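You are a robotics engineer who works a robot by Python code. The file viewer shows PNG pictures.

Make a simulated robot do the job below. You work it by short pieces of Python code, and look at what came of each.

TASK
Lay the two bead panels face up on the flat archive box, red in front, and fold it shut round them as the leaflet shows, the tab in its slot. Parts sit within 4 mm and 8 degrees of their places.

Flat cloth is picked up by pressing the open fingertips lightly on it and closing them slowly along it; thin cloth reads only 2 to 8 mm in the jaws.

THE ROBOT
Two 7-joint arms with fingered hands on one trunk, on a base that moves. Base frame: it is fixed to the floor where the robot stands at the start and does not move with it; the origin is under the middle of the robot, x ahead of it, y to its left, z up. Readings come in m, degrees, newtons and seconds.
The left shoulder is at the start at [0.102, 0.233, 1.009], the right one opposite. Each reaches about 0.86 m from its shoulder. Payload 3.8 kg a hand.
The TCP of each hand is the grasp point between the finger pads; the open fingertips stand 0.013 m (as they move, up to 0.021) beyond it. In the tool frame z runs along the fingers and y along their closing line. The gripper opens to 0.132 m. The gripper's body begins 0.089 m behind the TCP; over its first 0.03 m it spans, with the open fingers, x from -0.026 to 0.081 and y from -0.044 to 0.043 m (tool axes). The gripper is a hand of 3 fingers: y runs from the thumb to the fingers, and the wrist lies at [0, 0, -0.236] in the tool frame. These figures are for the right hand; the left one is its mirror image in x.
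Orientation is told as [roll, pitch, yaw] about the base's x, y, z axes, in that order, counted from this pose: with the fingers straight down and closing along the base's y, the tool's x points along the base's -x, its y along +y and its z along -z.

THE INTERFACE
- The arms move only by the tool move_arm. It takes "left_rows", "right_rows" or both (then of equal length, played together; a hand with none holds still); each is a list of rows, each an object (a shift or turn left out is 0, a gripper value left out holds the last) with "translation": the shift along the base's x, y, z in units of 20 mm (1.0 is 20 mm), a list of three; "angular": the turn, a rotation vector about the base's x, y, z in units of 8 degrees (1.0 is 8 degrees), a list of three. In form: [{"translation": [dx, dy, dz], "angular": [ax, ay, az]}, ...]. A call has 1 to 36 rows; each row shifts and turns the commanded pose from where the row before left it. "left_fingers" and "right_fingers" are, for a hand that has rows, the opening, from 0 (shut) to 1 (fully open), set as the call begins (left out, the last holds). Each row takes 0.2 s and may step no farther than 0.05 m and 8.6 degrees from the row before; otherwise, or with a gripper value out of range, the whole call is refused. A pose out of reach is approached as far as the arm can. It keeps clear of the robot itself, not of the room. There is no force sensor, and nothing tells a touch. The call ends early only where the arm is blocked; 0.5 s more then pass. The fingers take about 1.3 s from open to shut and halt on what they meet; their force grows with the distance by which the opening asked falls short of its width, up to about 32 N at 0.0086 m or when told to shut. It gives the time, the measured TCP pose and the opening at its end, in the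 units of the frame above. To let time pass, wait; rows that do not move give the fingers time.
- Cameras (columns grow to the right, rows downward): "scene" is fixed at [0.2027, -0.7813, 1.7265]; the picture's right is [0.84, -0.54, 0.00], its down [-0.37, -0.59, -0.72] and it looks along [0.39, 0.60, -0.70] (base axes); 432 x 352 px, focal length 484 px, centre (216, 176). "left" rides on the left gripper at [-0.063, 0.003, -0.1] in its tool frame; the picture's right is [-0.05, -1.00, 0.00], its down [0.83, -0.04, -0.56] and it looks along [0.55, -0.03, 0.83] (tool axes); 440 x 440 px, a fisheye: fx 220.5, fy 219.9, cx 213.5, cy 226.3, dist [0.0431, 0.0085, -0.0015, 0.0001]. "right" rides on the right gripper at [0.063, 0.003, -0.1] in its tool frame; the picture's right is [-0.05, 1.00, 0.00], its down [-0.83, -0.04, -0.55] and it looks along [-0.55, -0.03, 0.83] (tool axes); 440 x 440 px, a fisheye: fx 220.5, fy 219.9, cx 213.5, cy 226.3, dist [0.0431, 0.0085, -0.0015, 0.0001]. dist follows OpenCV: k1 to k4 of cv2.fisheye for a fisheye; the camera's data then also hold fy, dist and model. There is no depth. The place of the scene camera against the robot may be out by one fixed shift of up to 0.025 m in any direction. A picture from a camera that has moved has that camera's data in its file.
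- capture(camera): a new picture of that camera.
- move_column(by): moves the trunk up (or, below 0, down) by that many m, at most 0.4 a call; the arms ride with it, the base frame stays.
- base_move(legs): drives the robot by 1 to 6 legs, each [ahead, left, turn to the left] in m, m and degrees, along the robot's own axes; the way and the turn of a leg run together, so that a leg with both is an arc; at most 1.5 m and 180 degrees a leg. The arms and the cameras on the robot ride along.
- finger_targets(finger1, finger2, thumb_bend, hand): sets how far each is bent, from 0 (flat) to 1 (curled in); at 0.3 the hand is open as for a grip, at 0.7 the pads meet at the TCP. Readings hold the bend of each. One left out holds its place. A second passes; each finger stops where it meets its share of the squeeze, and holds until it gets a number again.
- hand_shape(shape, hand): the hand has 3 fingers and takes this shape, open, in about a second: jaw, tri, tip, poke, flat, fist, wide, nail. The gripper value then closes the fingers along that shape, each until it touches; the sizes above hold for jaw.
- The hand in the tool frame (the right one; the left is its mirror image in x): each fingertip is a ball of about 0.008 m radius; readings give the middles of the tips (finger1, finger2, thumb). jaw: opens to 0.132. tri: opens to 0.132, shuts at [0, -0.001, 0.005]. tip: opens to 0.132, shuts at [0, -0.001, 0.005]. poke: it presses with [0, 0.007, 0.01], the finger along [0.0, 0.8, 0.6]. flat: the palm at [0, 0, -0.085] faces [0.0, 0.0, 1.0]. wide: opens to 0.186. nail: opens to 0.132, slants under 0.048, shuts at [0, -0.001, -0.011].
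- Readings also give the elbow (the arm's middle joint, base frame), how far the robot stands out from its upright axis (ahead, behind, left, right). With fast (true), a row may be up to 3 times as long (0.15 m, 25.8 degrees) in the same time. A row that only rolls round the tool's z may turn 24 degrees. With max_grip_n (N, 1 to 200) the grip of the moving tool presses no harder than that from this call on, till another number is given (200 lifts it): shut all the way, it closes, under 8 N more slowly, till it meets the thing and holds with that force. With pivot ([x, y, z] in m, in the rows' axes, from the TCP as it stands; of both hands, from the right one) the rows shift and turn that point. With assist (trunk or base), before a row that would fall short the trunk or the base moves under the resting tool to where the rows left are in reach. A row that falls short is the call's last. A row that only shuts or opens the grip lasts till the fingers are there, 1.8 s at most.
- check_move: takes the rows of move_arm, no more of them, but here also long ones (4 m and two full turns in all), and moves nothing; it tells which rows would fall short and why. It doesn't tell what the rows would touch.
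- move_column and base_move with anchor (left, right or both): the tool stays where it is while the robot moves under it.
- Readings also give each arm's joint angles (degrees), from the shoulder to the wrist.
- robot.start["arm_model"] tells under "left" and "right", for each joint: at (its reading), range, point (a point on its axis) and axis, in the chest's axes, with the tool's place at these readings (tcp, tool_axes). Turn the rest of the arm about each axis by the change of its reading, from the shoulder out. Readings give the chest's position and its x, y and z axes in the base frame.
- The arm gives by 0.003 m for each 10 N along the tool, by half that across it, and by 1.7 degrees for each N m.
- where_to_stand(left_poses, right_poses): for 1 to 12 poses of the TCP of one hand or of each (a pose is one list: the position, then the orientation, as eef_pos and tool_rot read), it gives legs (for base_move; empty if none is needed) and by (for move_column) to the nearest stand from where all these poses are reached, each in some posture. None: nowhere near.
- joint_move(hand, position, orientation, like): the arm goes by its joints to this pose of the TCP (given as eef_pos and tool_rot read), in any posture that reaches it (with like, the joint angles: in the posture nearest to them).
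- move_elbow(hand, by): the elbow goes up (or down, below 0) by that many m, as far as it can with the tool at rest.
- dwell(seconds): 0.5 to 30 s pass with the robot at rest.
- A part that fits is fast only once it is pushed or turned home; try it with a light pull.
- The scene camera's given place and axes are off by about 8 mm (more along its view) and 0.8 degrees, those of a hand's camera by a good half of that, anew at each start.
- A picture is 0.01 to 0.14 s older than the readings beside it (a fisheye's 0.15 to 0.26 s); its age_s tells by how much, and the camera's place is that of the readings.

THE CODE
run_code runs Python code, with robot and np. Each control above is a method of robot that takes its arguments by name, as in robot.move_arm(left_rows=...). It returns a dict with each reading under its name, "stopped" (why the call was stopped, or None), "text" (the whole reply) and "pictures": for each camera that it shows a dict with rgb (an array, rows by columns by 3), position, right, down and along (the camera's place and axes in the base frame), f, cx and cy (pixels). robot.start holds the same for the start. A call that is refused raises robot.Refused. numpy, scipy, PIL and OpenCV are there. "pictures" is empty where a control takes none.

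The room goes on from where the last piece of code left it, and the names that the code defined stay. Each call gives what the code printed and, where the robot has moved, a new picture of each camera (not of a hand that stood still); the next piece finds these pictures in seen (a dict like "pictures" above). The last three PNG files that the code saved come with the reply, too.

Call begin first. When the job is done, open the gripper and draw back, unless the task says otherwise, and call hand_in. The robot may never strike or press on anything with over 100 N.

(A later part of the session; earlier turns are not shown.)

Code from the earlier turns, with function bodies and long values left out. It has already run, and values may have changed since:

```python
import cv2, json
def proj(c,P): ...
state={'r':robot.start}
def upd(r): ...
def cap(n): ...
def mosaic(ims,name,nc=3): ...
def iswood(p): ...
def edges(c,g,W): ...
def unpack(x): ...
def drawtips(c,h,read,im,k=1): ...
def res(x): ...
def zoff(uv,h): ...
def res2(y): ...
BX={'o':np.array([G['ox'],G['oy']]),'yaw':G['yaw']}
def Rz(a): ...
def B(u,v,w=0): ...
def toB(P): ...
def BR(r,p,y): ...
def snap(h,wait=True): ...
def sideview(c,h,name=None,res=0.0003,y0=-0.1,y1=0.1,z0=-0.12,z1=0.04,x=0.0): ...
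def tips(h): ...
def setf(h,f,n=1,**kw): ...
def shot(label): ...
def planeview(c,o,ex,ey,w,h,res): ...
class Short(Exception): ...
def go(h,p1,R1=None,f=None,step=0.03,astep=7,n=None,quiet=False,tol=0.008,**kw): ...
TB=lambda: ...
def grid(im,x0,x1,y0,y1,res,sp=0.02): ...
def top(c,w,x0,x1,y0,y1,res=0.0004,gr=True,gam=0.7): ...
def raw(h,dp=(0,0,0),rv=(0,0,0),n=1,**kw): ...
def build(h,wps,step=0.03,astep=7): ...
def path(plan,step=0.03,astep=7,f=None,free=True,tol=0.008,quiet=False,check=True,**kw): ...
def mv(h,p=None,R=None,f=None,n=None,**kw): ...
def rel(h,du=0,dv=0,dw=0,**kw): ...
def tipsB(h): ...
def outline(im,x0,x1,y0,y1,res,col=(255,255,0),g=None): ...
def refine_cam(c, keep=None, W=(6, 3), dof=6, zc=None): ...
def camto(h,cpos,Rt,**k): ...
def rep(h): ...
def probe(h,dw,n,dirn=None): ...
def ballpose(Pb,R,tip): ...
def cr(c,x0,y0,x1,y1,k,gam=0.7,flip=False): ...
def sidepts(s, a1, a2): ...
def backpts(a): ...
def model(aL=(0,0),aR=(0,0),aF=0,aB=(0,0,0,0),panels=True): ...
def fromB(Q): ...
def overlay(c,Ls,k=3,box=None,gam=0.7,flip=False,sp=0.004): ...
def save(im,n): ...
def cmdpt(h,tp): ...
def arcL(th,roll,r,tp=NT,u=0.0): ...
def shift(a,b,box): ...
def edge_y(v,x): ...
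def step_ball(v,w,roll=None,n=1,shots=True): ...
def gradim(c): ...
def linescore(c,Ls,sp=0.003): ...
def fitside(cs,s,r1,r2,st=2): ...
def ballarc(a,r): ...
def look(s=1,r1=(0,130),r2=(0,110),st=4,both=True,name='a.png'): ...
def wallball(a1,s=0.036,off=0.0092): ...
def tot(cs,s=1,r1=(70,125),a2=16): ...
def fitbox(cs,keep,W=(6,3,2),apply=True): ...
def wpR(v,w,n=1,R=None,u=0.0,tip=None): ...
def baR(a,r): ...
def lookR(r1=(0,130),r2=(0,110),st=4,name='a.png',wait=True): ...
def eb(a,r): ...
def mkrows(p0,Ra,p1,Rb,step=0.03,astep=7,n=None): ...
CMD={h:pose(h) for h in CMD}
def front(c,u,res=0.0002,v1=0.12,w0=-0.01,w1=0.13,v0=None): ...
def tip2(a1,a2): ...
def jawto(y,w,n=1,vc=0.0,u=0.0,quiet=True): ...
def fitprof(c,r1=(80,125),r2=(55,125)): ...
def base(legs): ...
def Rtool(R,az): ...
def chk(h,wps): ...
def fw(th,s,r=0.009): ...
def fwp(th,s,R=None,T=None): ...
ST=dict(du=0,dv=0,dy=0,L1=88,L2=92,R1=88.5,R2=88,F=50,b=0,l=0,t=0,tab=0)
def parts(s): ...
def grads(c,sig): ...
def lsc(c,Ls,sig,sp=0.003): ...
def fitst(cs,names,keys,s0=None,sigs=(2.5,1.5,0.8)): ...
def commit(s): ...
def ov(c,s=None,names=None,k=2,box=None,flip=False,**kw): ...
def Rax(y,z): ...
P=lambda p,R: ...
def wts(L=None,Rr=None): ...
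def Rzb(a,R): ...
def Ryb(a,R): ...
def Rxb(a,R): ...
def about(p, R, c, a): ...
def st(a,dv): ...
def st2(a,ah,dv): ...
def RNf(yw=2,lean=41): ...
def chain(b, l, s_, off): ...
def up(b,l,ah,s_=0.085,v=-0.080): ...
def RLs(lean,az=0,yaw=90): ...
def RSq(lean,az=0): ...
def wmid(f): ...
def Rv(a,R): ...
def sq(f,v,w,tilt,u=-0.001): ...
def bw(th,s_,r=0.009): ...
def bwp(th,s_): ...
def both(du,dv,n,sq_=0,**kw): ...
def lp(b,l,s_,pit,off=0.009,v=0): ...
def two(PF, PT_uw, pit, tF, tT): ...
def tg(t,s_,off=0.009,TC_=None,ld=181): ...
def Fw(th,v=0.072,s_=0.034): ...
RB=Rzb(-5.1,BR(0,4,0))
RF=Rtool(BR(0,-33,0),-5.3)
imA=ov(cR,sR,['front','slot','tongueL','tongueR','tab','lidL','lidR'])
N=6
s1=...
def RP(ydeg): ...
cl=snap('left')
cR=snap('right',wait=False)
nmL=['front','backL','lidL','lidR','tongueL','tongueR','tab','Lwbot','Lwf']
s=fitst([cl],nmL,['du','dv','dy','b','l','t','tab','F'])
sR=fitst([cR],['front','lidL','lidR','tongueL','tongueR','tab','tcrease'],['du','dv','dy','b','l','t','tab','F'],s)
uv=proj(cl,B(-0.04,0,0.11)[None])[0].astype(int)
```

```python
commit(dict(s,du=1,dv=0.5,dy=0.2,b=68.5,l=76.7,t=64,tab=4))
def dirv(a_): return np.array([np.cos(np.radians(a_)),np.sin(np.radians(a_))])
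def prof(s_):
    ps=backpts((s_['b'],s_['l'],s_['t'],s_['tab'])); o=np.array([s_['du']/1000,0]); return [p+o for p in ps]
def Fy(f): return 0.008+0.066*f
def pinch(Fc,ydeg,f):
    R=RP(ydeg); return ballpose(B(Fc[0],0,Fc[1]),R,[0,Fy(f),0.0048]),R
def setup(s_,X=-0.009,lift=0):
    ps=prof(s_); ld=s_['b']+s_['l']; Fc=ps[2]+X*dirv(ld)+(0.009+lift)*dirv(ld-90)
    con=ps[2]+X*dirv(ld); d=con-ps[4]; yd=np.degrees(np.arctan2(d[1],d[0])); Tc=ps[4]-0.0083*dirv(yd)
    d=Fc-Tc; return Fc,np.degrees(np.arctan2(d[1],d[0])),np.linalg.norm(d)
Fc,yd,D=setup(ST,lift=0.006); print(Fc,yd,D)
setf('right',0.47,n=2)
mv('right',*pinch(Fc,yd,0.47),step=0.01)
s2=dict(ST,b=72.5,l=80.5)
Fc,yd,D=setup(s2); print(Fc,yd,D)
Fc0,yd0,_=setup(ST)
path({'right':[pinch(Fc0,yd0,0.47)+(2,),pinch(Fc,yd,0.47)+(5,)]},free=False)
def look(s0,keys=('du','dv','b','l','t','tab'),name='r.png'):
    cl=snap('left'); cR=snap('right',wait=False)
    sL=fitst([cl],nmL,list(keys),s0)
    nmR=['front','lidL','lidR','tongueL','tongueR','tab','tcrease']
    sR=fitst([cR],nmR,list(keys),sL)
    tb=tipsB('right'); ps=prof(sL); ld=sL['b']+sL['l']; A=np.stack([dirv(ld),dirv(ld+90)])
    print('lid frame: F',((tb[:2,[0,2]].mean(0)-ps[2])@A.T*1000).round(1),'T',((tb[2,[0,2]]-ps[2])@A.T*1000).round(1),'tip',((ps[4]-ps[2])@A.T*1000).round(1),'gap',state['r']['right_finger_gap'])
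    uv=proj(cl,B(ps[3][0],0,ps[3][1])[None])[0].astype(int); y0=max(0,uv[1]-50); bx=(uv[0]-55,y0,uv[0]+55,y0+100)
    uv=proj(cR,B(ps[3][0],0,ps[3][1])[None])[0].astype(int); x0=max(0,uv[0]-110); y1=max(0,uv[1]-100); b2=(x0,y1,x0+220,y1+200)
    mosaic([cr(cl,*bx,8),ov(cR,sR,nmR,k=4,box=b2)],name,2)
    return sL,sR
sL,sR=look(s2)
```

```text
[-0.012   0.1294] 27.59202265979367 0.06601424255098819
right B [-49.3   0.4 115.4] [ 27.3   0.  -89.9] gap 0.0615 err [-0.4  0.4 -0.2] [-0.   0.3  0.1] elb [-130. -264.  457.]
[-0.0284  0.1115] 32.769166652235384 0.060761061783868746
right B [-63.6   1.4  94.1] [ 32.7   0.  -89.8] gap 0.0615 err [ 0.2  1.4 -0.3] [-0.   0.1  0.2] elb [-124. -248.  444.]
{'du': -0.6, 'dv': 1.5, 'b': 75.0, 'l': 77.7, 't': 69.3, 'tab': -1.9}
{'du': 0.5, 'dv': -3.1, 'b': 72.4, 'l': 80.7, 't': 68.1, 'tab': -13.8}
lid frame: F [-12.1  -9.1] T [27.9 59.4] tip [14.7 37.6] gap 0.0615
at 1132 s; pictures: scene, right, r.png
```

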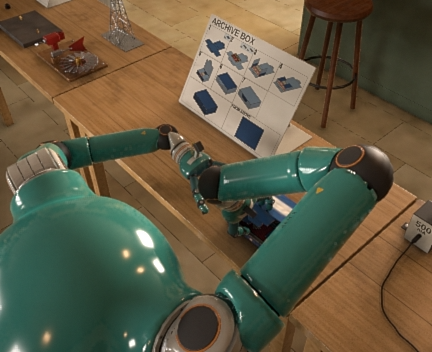

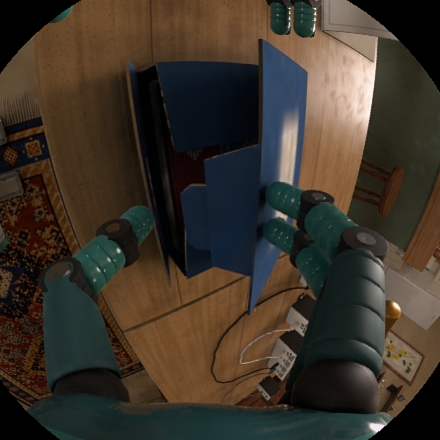

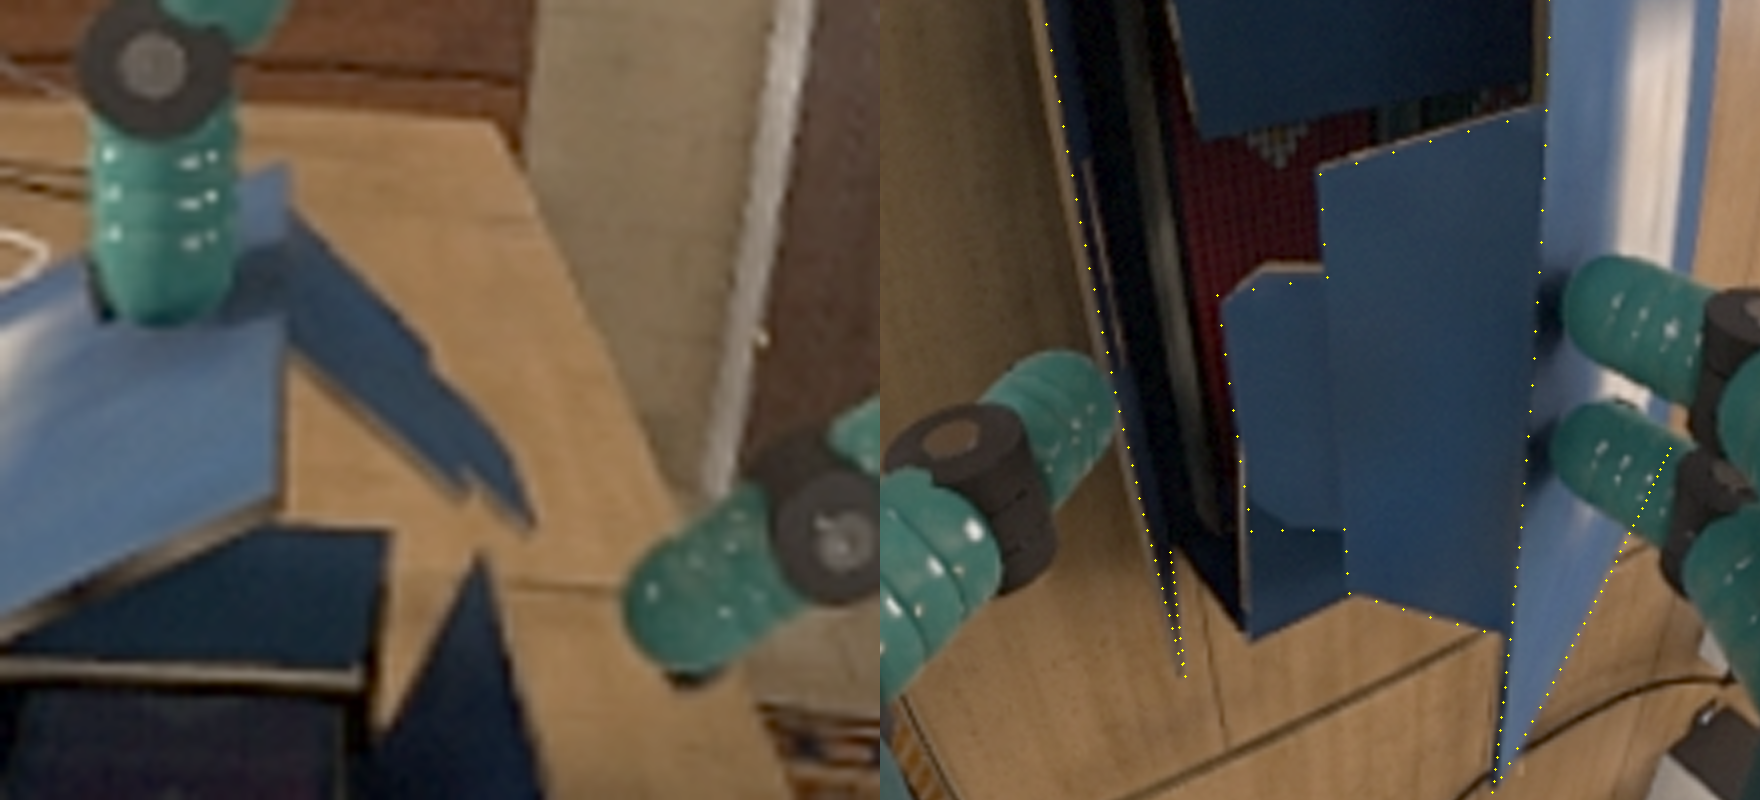

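```python
s0=dict(ST,t=66,tab=2); s2=dict(s0,b=73,l=80.5)
Fc0,yd0,_=setup(s0,X=-0.0055,lift=0.003); Fc1,yd1,_=setup(s0,X=-0.0055); Fc,yd,D=setup(s2,X=-0.0055); print(Fc,yd,D)
path({'right':[pinch(setup(s0,X=-0.009,lift=0.003)[0],yd0,0.47)+(5,),pinch(Fc0,yd0,0.47)+(2,)]},free=False)
upd(robot.dwell(seconds=0.5))
path({'right':[pinch(Fc1,yd1,0.47)+(1,),pinch(Fc,yd,0.47)+(5,)]},free=False)
for f in (0.43,0.39):
    path({'right':[pinch(Fc,yd-1,f)+(2,)]},f={'right':f},free=False,max_grip_n=200)
sL,sR=look(dict(s2,du=-1))
```

```text
[-0.0325  0.1122] 37.80065488583673 0.05912984606165633
right B [-53.    0.4 113.1] [ 30.7   0.  -89.9] gap 0.0615 err [-0.4  0.4 -0.1] [-0.   0.   0.1] elb [-131. -262.  457.]
right B [-66.6  -0.5  91.6] [ 37.9  -0.2 -90. ] gap 0.0615 err [-0.3 -0.5 -0.5] [-0.2 -0.1  0. ] elb [-127. -235.  445.]
right B [-64.9  -0.5  92.6] [ 36.9   0.1 -89.8] gap 0.056 err [-0.4 -0.5 -1.6] [ 0.1 -0.1  0.2] elb [-127. -239.  450.]
right B [-61.9  -0.6  96.3] [ 36.9   0.1 -89.8] gap 0.0509 err [ 0.5 -0.6  0.5] [ 0.1 -0.1  0.2] elb [-125. -240.  449.]
{'du': -0.6, 'dv': 1.6, 'b': 75.3, 'l': 77.8, 't': 68.4, 'tab': -0.8}
{'du': 0.7, 'dv': -2.7, 'b': 73.4, 'l': 79.7, 't': 68.3, 'tab': -11.4}
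lid frame: F [-8.  -9.4] T [23.5 52.1] tip [15.  37.5] gap 0.0517
at 1138 s; pictures: scene, right, r.png
```

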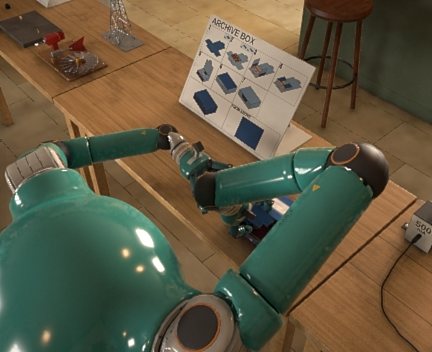

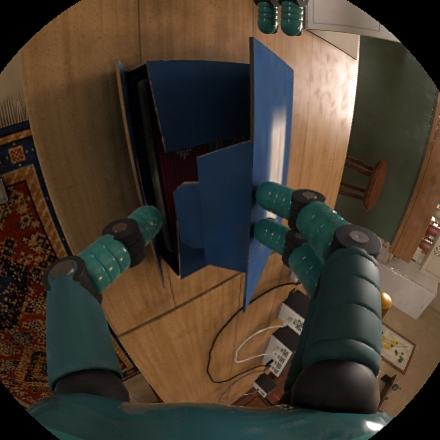

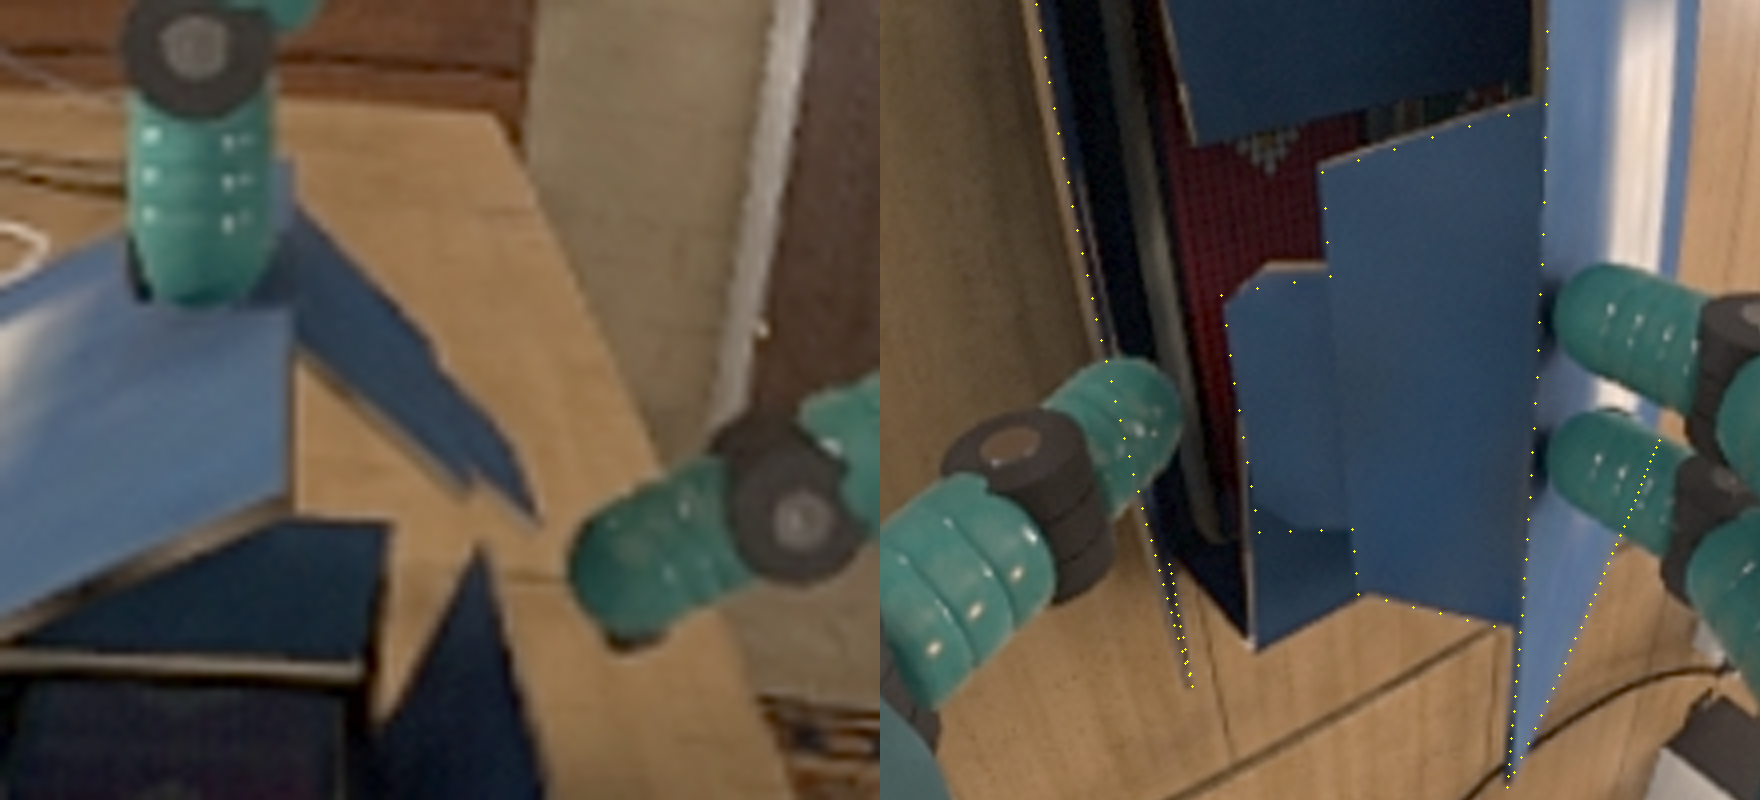

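```python
from scipy.optimize import brentq
def mech(a_,X=-7.5,t0=68):
    Ma=0.032*min(a_/25,1.15)
    def res(t):
        r=26.4*dirv(t); tip=r+14*dirv(t+a_); c=np.array([X,-0.6]); e=(tip-c)/np.linalg.norm(tip-c); cr2=lambda p:(p-c)[0]*e[1]-(p-c)[1]*e[0]
        F=Ma/cr2(r)*1000; return F*cr2(np.zeros(2))/1000-0.065*min((t-t0)/25,1.15+0.002*(t-t0)),F,np.linalg.norm(tip-c),np.degrees(np.arctan2(e[1],e[0]))
    t=brentq(lambda t:res(t)[0],t0,130); return (t,)+res(t)[1:]
for a_ in (3,6,10,15,20,30,45,60,75,90,105,115,125): 
    t,F,c,d=mech(a_); print(a_,round(t,1),round(F,1),round(c,1),round(d,1),'f',round((c+16.6-16)/132,3))
path({'right':[pinch(Fc,yd,0.35)+(2,)]},f={'right':0.35},free=False)
path({'right':[pinch(Fc,yd+3,0.315)+(2,)]},f={'right':0.315},free=False)
sL,sR=look(sL)
```

```text
3 71.5 1.4 43.8 63.4 f 0.336
6 74.1 2.4 43.3 66.6 f 0.333
10 76.6 3.2 42.8 70.2 f 0.329
15 78.9 4.0 42.1 74.0 f 0.324
20 80.7 4.6 41.4 77.2 f 0.318
30 82.6 5.2 40.1 82.1 f 0.308
45 79.4 4.0 38.4 83.3 f 0.295
60 77.5 3.3 35.9 85.4 f 0.277
75 76.4 2.9 33.0 87.5 f 0.254
90 75.8 2.7 29.6 89.2 f 0.229
105 75.6 2.6 26.0 89.8 f 0.202
115 75.7 2.7 23.6 89.4 f 0.183
125 76.2 2.9 21.2 88.0 f 0.165
right B [-60.5  -0.9  97.5] [ 38.1   0.1 -90. ] gap 0.0431 err [-0.5 -0.9  0.6] [ 0.1 -0.3  0. ] elb [-126. -237.  448.]
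right B [-56.2   0.1  96.6] [ 40.8   0.1 -89.8] gap 0.043 err [ 1.3  0.1 -0.4] [0.1 0.  0.2] elb [-125. -230.  449.]
{'du': -0.5, 'dv': 1.3, 'b': 74.0, 'l': 79.0, 't': 70.7, 'tab': -0.5}
{'du': 0.6, 'dv': -4.1, 'b': 72.5, 'l': 80.4, 't': 72.6, 'tab': -10.8}
lid frame: F [-8.6 -8.9] T [15.3 45.8] tip [13.5 38.1] gap 0.043
at 1140 s; pictures: scene, right, r.png
```

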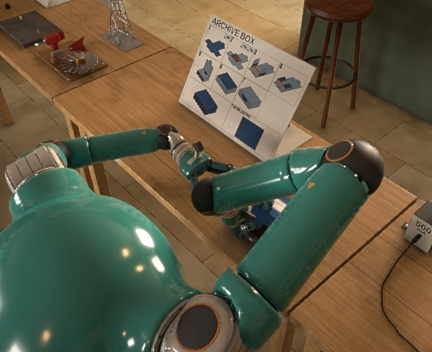

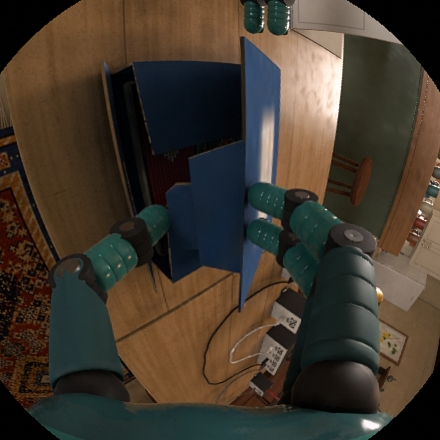

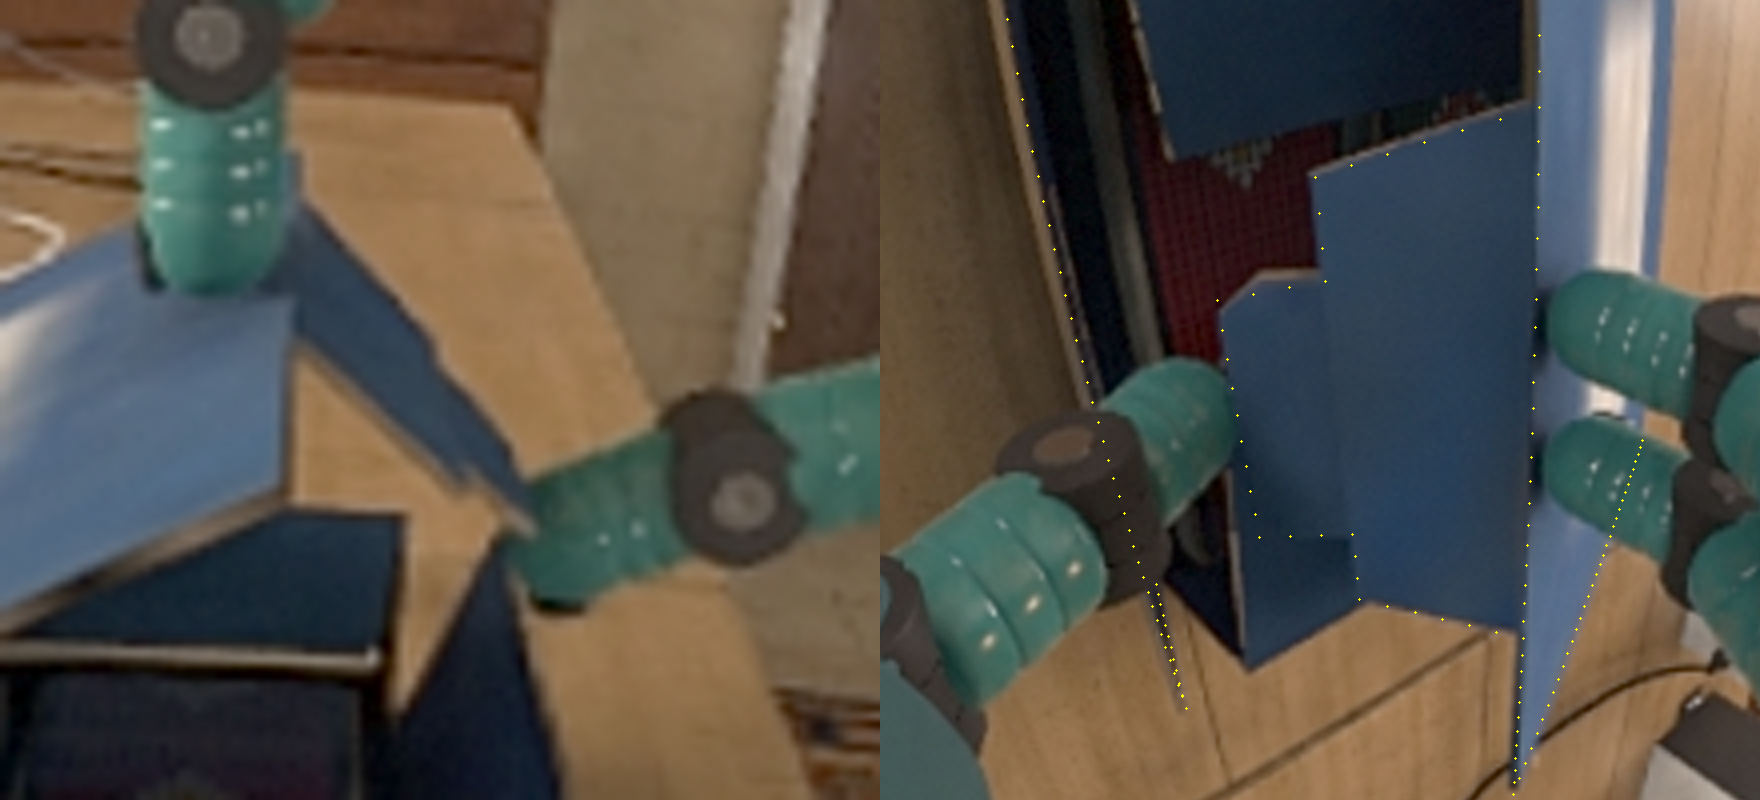

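```python
rep('right'); print(Fc,yd)
path({'right':[pinch(Fc,yd+13,0.315)+(4,)]},free=False)
sL,sR=look(dict(sL,t=80,tab=10))
```

```text
right B [-56.    0.1  96.1] [ 40.8   0.1 -89.8] gap 0.043 err [ 1.4  0.1 -0.9] [0.1 0.  0.2] elb [-126. -230.  449.]
[-0.0325  0.1122] 37.80065488583673
right B [-53.3  -0.2  93.1] [ 50.8   0.2 -89.8] gap 0.0427 err [ 1.2 -0.2  0.2] [0.2 0.  0.2] elb [-122. -200.  432.]
{'du': -0.6, 'dv': 1.5, 'b': 74.5, 'l': 78.5, 't': 90.1, 'tab': 17.4}
{'du': -0.1, 'dv': -3.8, 'b': 74.2, 'l': 78.3, 't': 72.3, 'tab': -12.2}
lid frame: F [-8.1 -9.9] T [ 5.8 48. ] tip [-4.3 39.8] gap 0.0427
at 1142 s; pictures: scene, right, r.png
```

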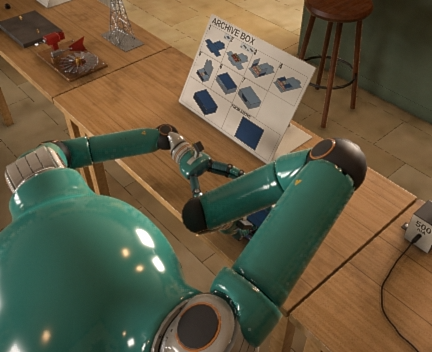

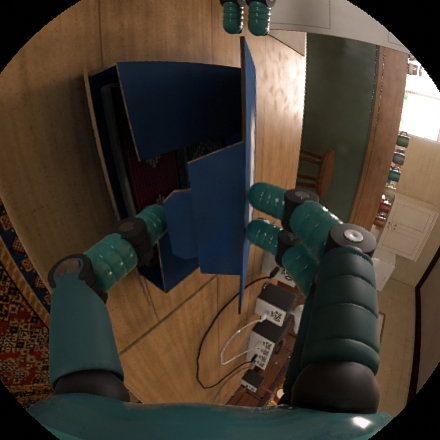

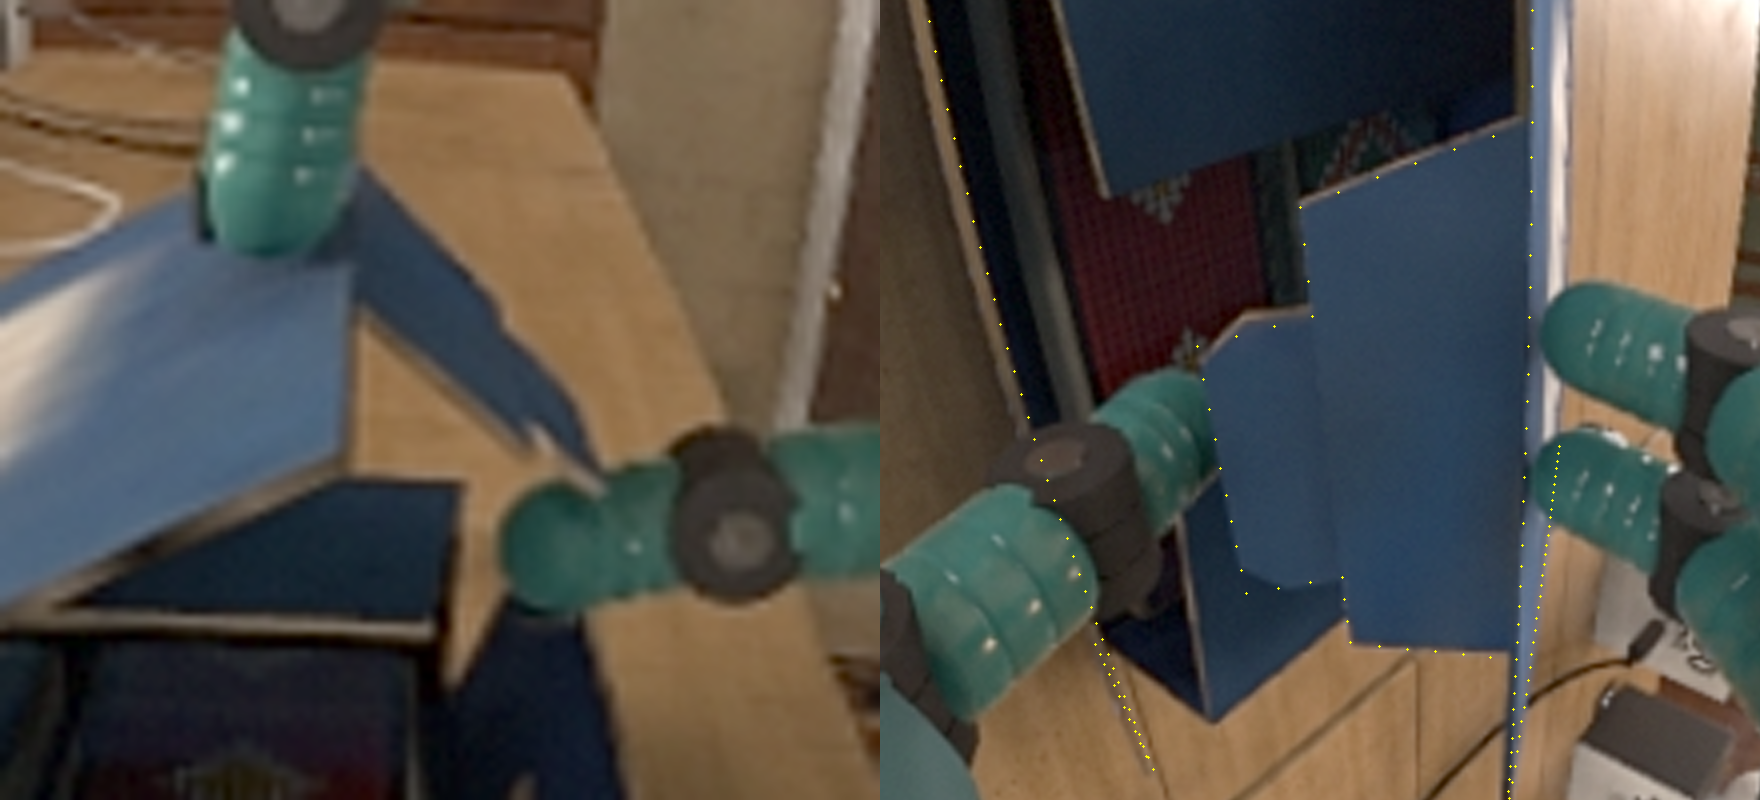

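```python
path({'right':[pinch(Fc,yd+13,0.38)+(3,)]},f={'right':0.38},free=False)
path({'right':[pinch(Fc,yd-2.5,0.38)+(4,)]},free=False)
path({'right':[pinch(Fc,yd-2.5,0.32)+(3,)]},f={'right':0.275},free=False,max_grip_n=4)
upd(robot.dwell(seconds=1)); rep('right')
sL,sR=look(dict(sL,t=70,tab=0))
```

```text
right B [-57.4  -0.2  90.8] [ 50.8   0.2 -89.8] gap 0.0503 err [-0.3 -0.2  1.2] [0.2 0.  0.2] elb [-122. -200.  429.]
right B [-62.2  -0.5  97.3] [ 35.6  -0.2 -89.8] gap 0.0503 err [ 0.1 -0.5  0.3] [-0.2 -0.3  0.2] elb [-125. -242.  455.]
right B [-59.   -0.3  98.6] [ 35.7  -0.2 -89.8] gap 0.0377 err [ 0.1 -0.3 -0.7] [-0.2 -0.4  0.2] elb [-128. -241.  453.]
right B [-59.1  -0.3  98.6] [ 35.8  -0.2 -89.8] gap 0.0353 err [-0.  -0.3 -0.7] [-0.2 -0.5  0.2] elb [-128. -241.  453.]
{'du': -0.5, 'dv': 1.2, 'b': 75.4, 'l': 79.9, 't': 73.0, 'tab': -10.7}
{'du': 5.6, 'dv': -2.3, 'b': 78.1, 'l': 77.2, 't': 71.3, 'tab': -4.3}
lid frame: F [ -7.2 -10.3] T [20.3 35.8] tip [14.3 37.6] gap 0.0356
at 1146 s; pictures: scene, right, r.png
```

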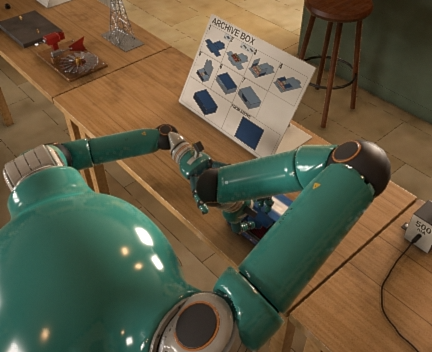

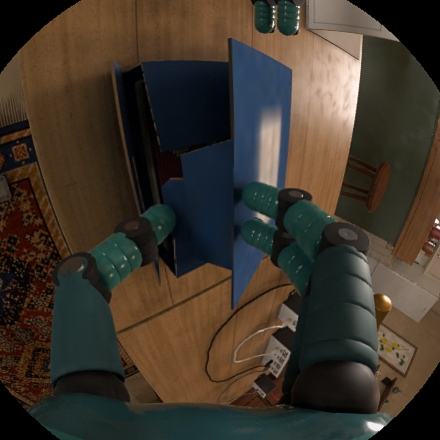

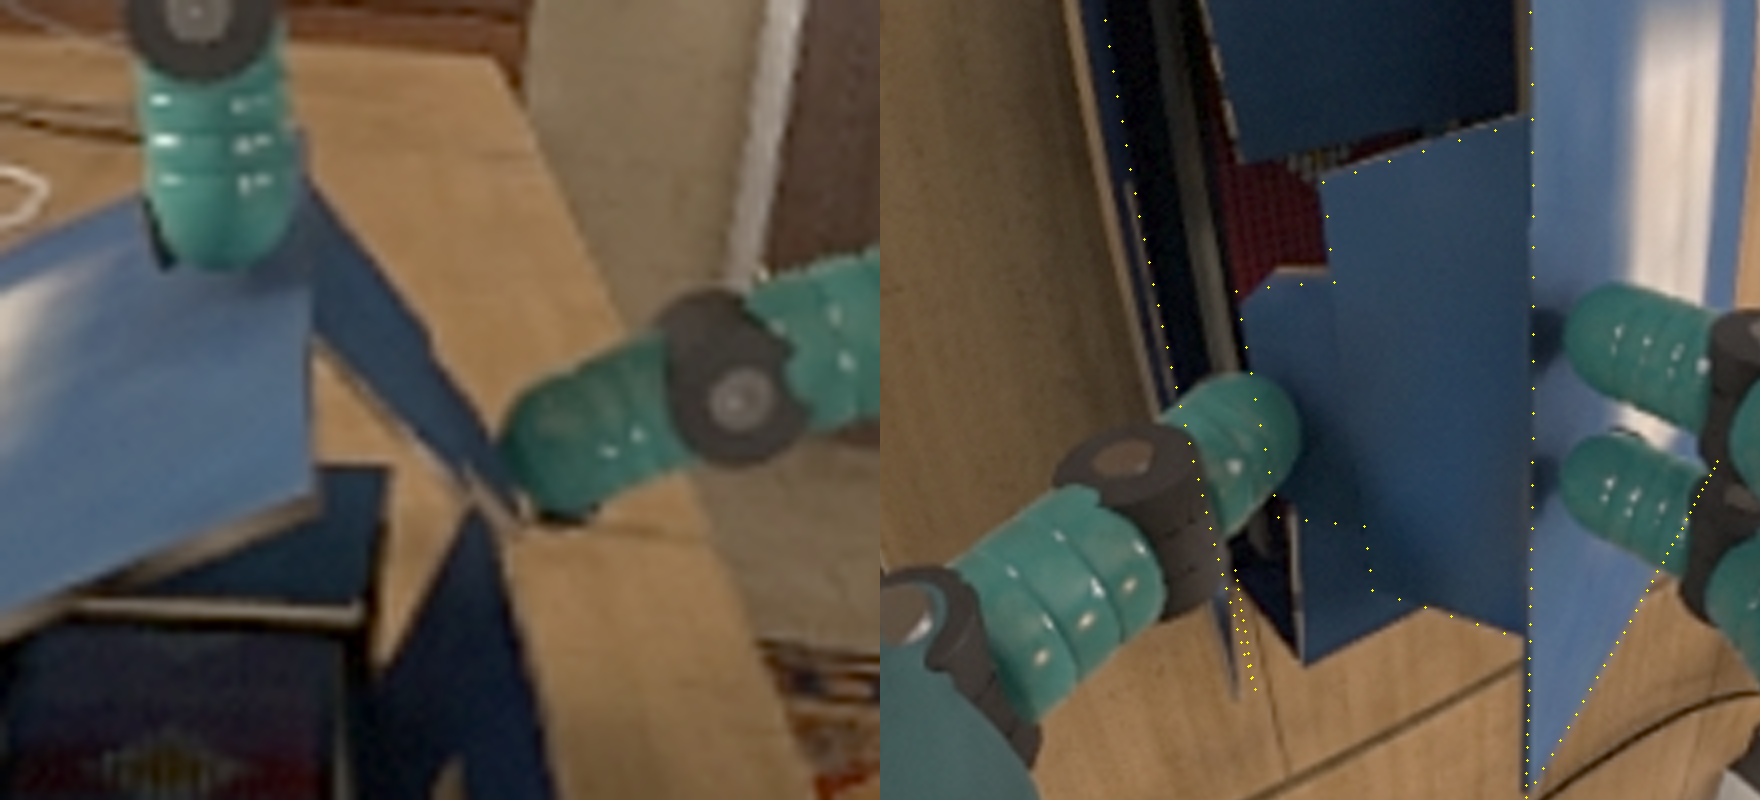

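```python
path({'right':[pinch(Fc,yd-2.5,0.5)+(3,)]},f={'right':0.5},free=False,max_grip_n=200)
F1,y1,_=setup(dict(ST,t=68,tab=0),X=-0.007,lift=0.008)
path({'right':[pinch(F1,y1,0.5)+(6,)]},free=False)
mv('right',B(-0.075,-0.01,0.17),RP(24))
RRS=Rxb(65,BR(0,0,-90))
print(chk('right',[(B(-0.07,-0.135,0.16),Rxb(25,RP(10))),(B(-0.05,-0.135,0.085),RRS)])[:250])
def RL3(ydeg,tau=0):
    y=np.array([np.cos(np.radians(ydeg)),0,np.sin(np.radians(ydeg))]); xp=np.array([np.sin(np.radians(ydeg)),0,-np.cos(np.radians(ydeg))])
    return Rax(y,np.array([0,-1.,0])*np.cos(np.radians(tau))-xp*np.sin(np.radians(tau)))
print((np.array([RL3(150,12)[:,i]@Rz(BX['yaw']) for i in range(3)])).round(2))
print(state['r']['left_joint angles'], [ (j['range']) for j in robot.start['arm_model']['left']['joints']] if 'joints' in robot.start['arm_model']['left'] else robot.start['arm_model']['left'].keys())
for wp in ([(B(-0.05,0.15,0.12),RSq(70)),(B(-0.05,0.15,0.13),RL3(60)),(B(-0.05,0.15,0.13),RL3(120,5)),(B(-0.05,0.13,0.115),RL3(150,12)),(B(-0.047,0.012,0.108),RL3(150,12)),(B(-0.047,0.012,0.108),RL3(170,12))],
           [(B(-0.05,0.17,0.13),RSq(40)),(B(-0.05,0.17,0.14),Rxb(-30,BR(0,0,0))),(B(-0.05,0.15,0.13),RLs(50)),(B(-0.05,0.13,0.115),RL3(150,12)),(B(-0.047,0.012,0.108),RL3(150,12))]):
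    try: print(chk('left',wp)[:330])
    except Exception as e: print('ERR',str(e)[:200])
```

```text
right B [-69.5  -0.7  93.8] [ 35.8  -0.2 -89.8] gap 0.0648 err [-0.7 -0.7  1.4] [-0.2 -0.5  0.2] elb [-125. -237.  453.]
right B [-50.2   0.3 115.5] [ 32.5   0.1 -89.8] gap 0.0649 err [-0.4  0.3  1. ] [ 0.1 -0.5  0.2] elb [-131. -260.  463.]
right B [-74.5  -9.1 170.3] [ 24.4   0.1 -89.8] gap 0.0649 err [0.5 0.9 0.3] [ 0.1 -0.4  0.2] elb [-151. -286.  495.]
every row is in reach
right fingertips at the last pose, as now bent (base frame): [[0.749, -0.325, 0.854], [0.752, -0.335, 0.833], [0.67, -0.347, 0.844]]
[[ 0.49 -0.21  0.85]
 [-0.87 -0.    0.5 ]
 [-0.1  -0.98 -0.18]]
[38.7, 55.6, -17.3, 96.9, -49.4, 63.5, -172.5] dict_keys(['at', 'range', 'point', 'axis', 'slides', 'tcp', 'tool_axes'])
left hand would fall short: row 6, 7, 8, 9, 10, 11, 12, 13, 14, 15, 16, 17, 18, 19, 20, 21, 22, 26, 27, 28 (row 6: joint 7 at its end (1 is at the shoulder); short by 0.001 m and 4.0 degrees; another posture of the arm reaches the last pose; with assist the robot looks for a place from which the rows are in reach)
left fingertip
ERR the rows must be a list of 1 to 36 entries
at 1150 s; pictures: scene, right
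```

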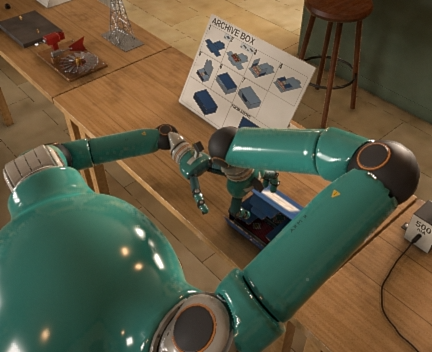

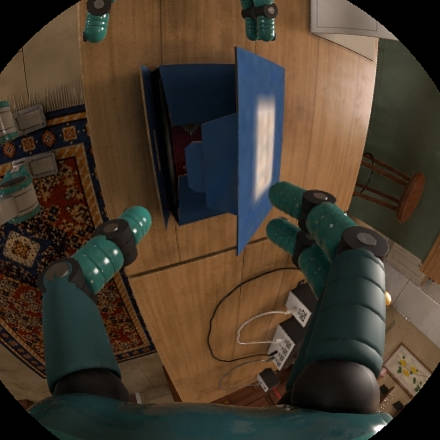

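```python
cs=cap('scene'); cl=snap('left'); cR=snap('right',wait=False)
save(cv2.resize(cs['rgb'],None,fx=3,fy=3,interpolation=cv2.INTER_CUBIC),'s.png')
mosaic([ov(cl,k=2),ov(cR,k=2)],'a.png',2)
mosaic([cr(cl,0,0,440,440,2),cr(cR,0,0,440,440,2)],'b.png',2)
rep('left');rep('right')
```

```text
left B [-40.2 122.9  63.6] [ -0.1 -77.9 -90.2] gap 0.1319 err [ 0.2 -1.2 -0.8] [ 0.1  0.  -0.1] elb [-317.  474.  124.]
right B [-74.4  -8.8 170.5] [ 24.4   0.1 -89.8] gap 0.0649 err [0.4 0.9 0.4] [ 0.1 -0.3  0.1] elb [-152. -288.  496.]
at 1150 s; pictures: scene, s.png, a.png, b.png
```

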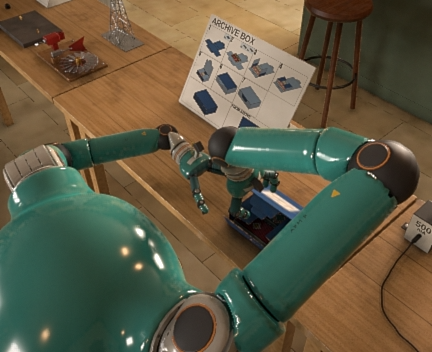

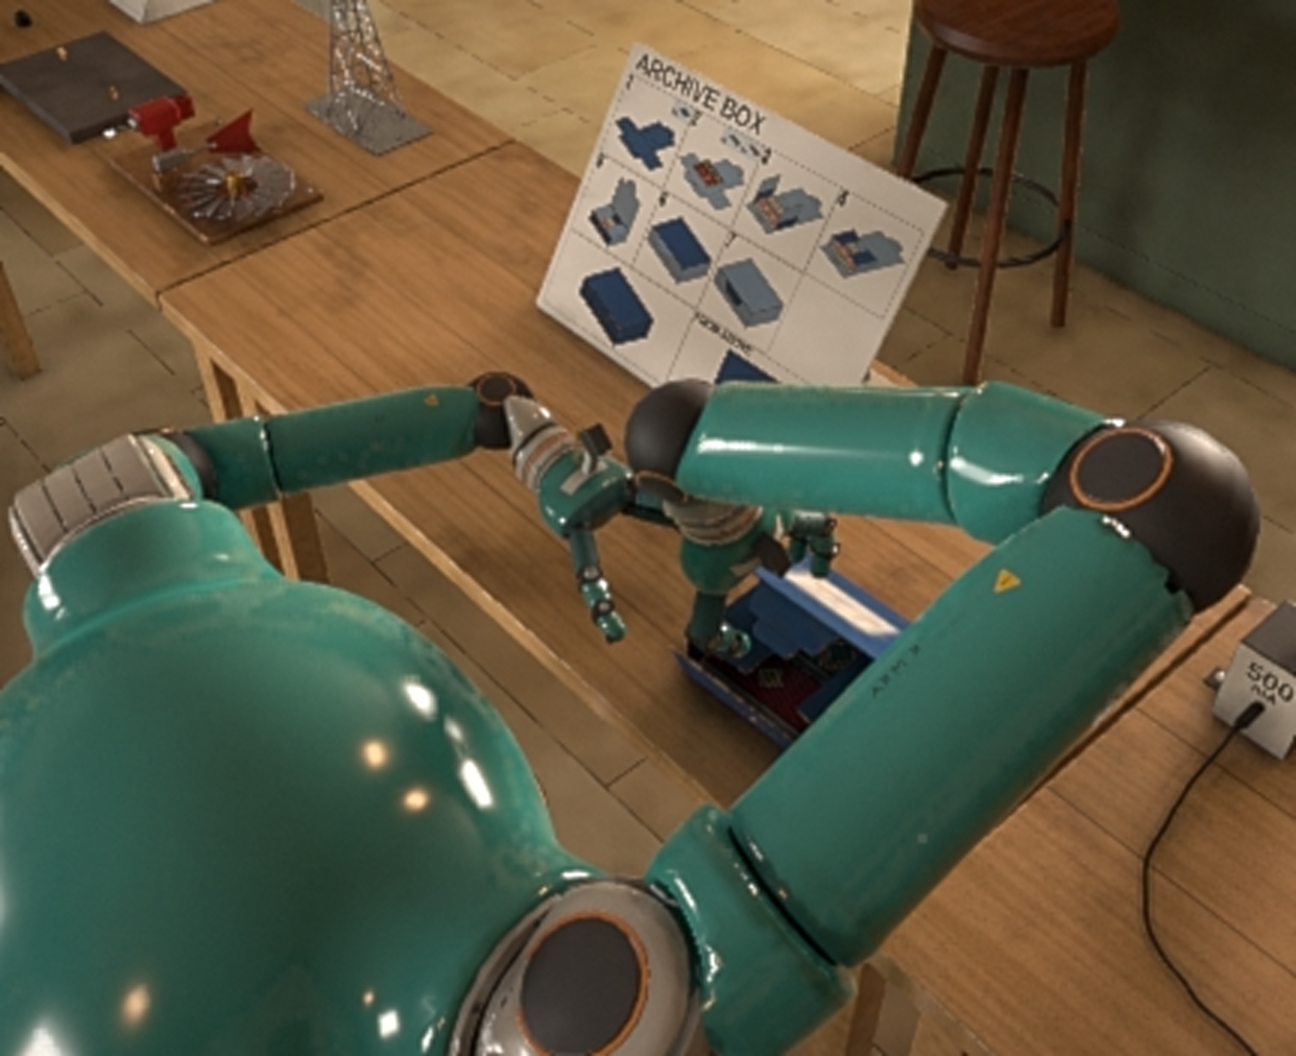

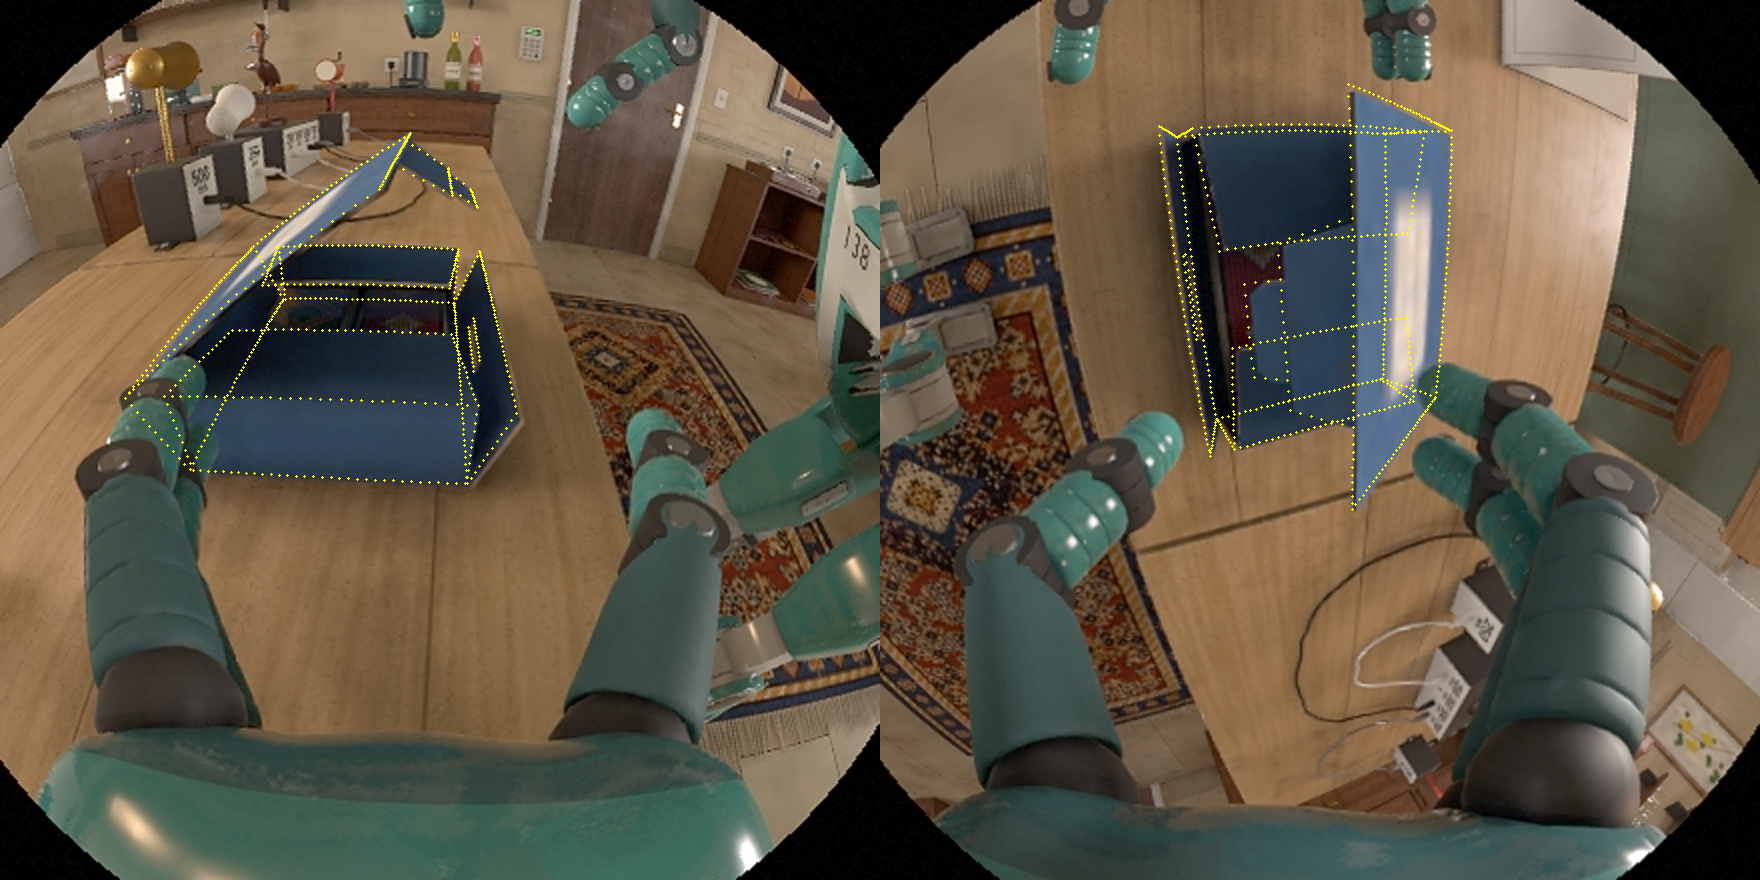

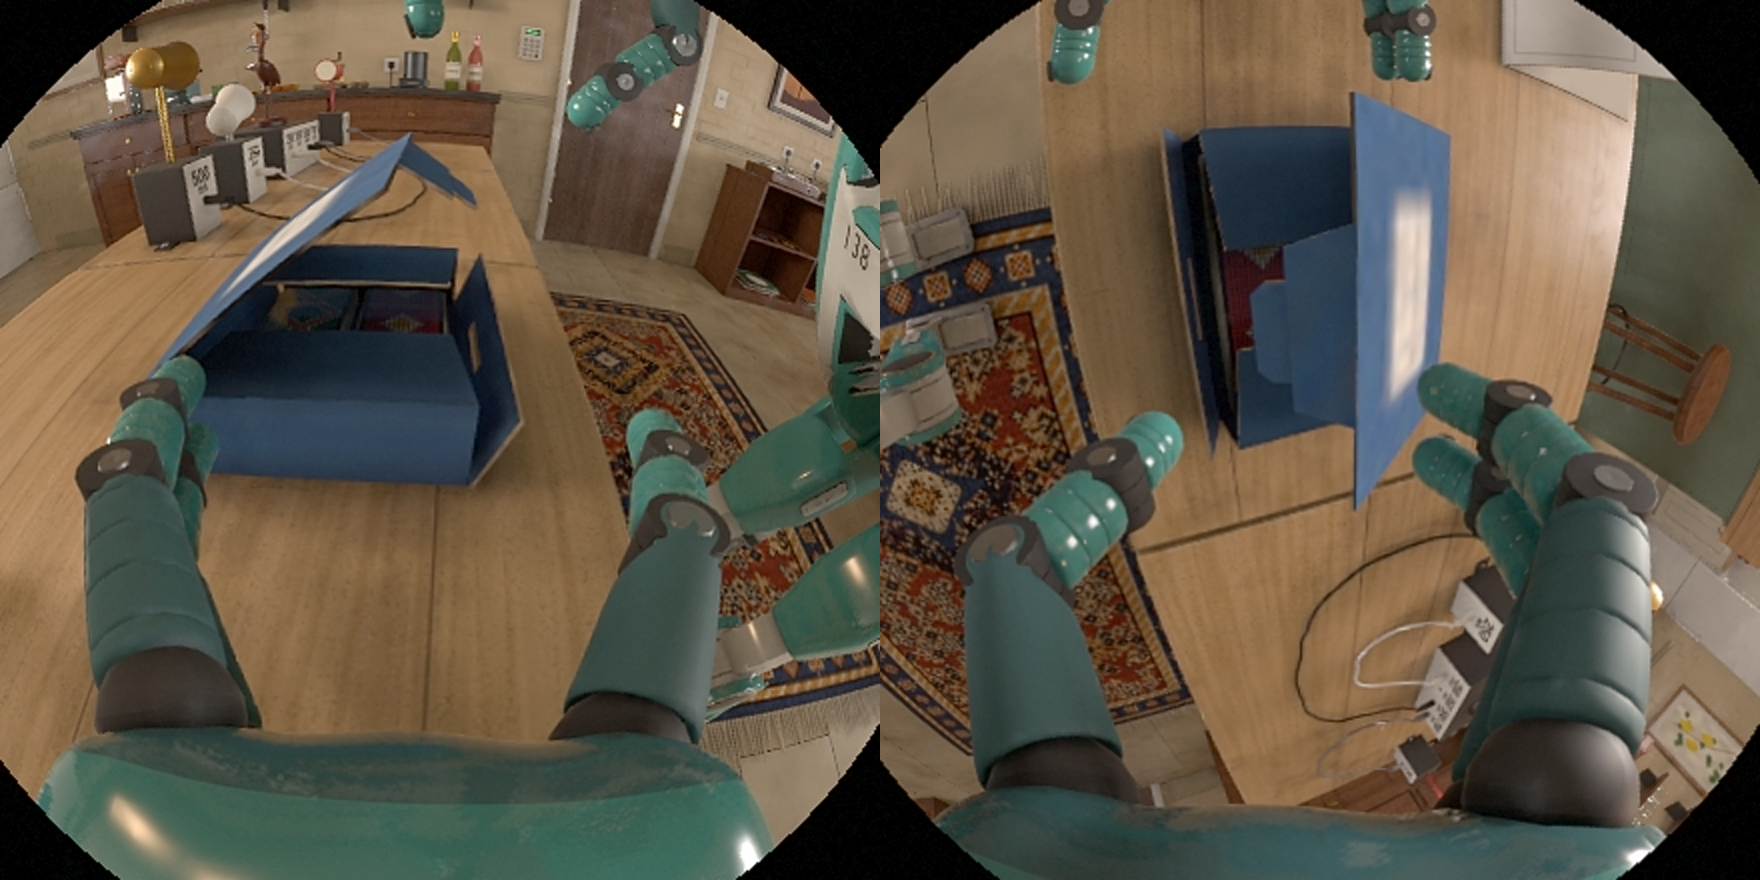

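```python
print(state['r']['left_joints'] if 'left_joints' in state['r'] else [k for k in state['r'] if 'left' in k])
print([ (j['range']) for j in robot.start['arm_model']['left']['joints']] if 'joints' in robot.start['arm_model']['left'] else robot.start['arm_model']['left'])
P0=B(-0.04,0.17,0.15)
w=[(P0,RSq(78)),(P0,RL3(-60)),(P0,RL3(-120)),(P0,RL3(-180)),(P0,RL3(-238))]
rows,_=build('left',w,0.05,20)
print(len(rows)); print(robot.check_move(left_rows=rows)['text'])
```

```text
['left_eef_pos', 'left_tool_rot', 'left_finger_gap', 'left_shape', 'left_bend', 'left_fingertips', 'left_joint angles', 'left_elbow', 'trunk travel left (down, up)']
{'at': [127.39, 58.84, -49.36, 108.52, -66.13, 115.16, -3.35], 'range': [[-66.0, 170.0], [-23.0, 147.0], [-147.0, 147.0], [2.0, 144.0], [-164.0, 164.0], [-115.0, 115.0], [-172.0, 172.0]], 'point': [[0.02, 0.1739, 0.0], [0.0362, 0.2332, 0.0313], [0.0936, 0.2817, 0.0922], [0.2278, 0.3715, 0.2527], [0.227, 0.2921, 0.3131], [0.1899, 0.1092, 0.3914], [0.2194, 0.1092, 0.345]], 'axis': [[0.0, -0.9553, -0.2955], [-0.6072, -0.2348, 0.7591], [-0.5937, -0.5008, -0.6298], [0.8046, -0.3644, -0.4688], [0.1836, 0.9035, -0.3872], [0.8419, 0.0588, 0.5364], [-0.5373, 0.0001, 0.8434]], 'slides': [False, False, False, False, False, False, False], 'tcp': [0.3168, 0.1092, 0.1921], 'tool_axes': [[-0.8434, -0.0003, -0.5373], [-0.0002, 1.0, -0.0002], [0.5373, -0.0001, -0.8434]]}
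16
every row is in reach
left fingertips at the last pose, as now bent (base frame): [[0.614, -0.056, 0.967], [0.634, -0.052, 0.98], [0.702, -0.039, 0.847]]
at 1150 s; pictures: scene
```

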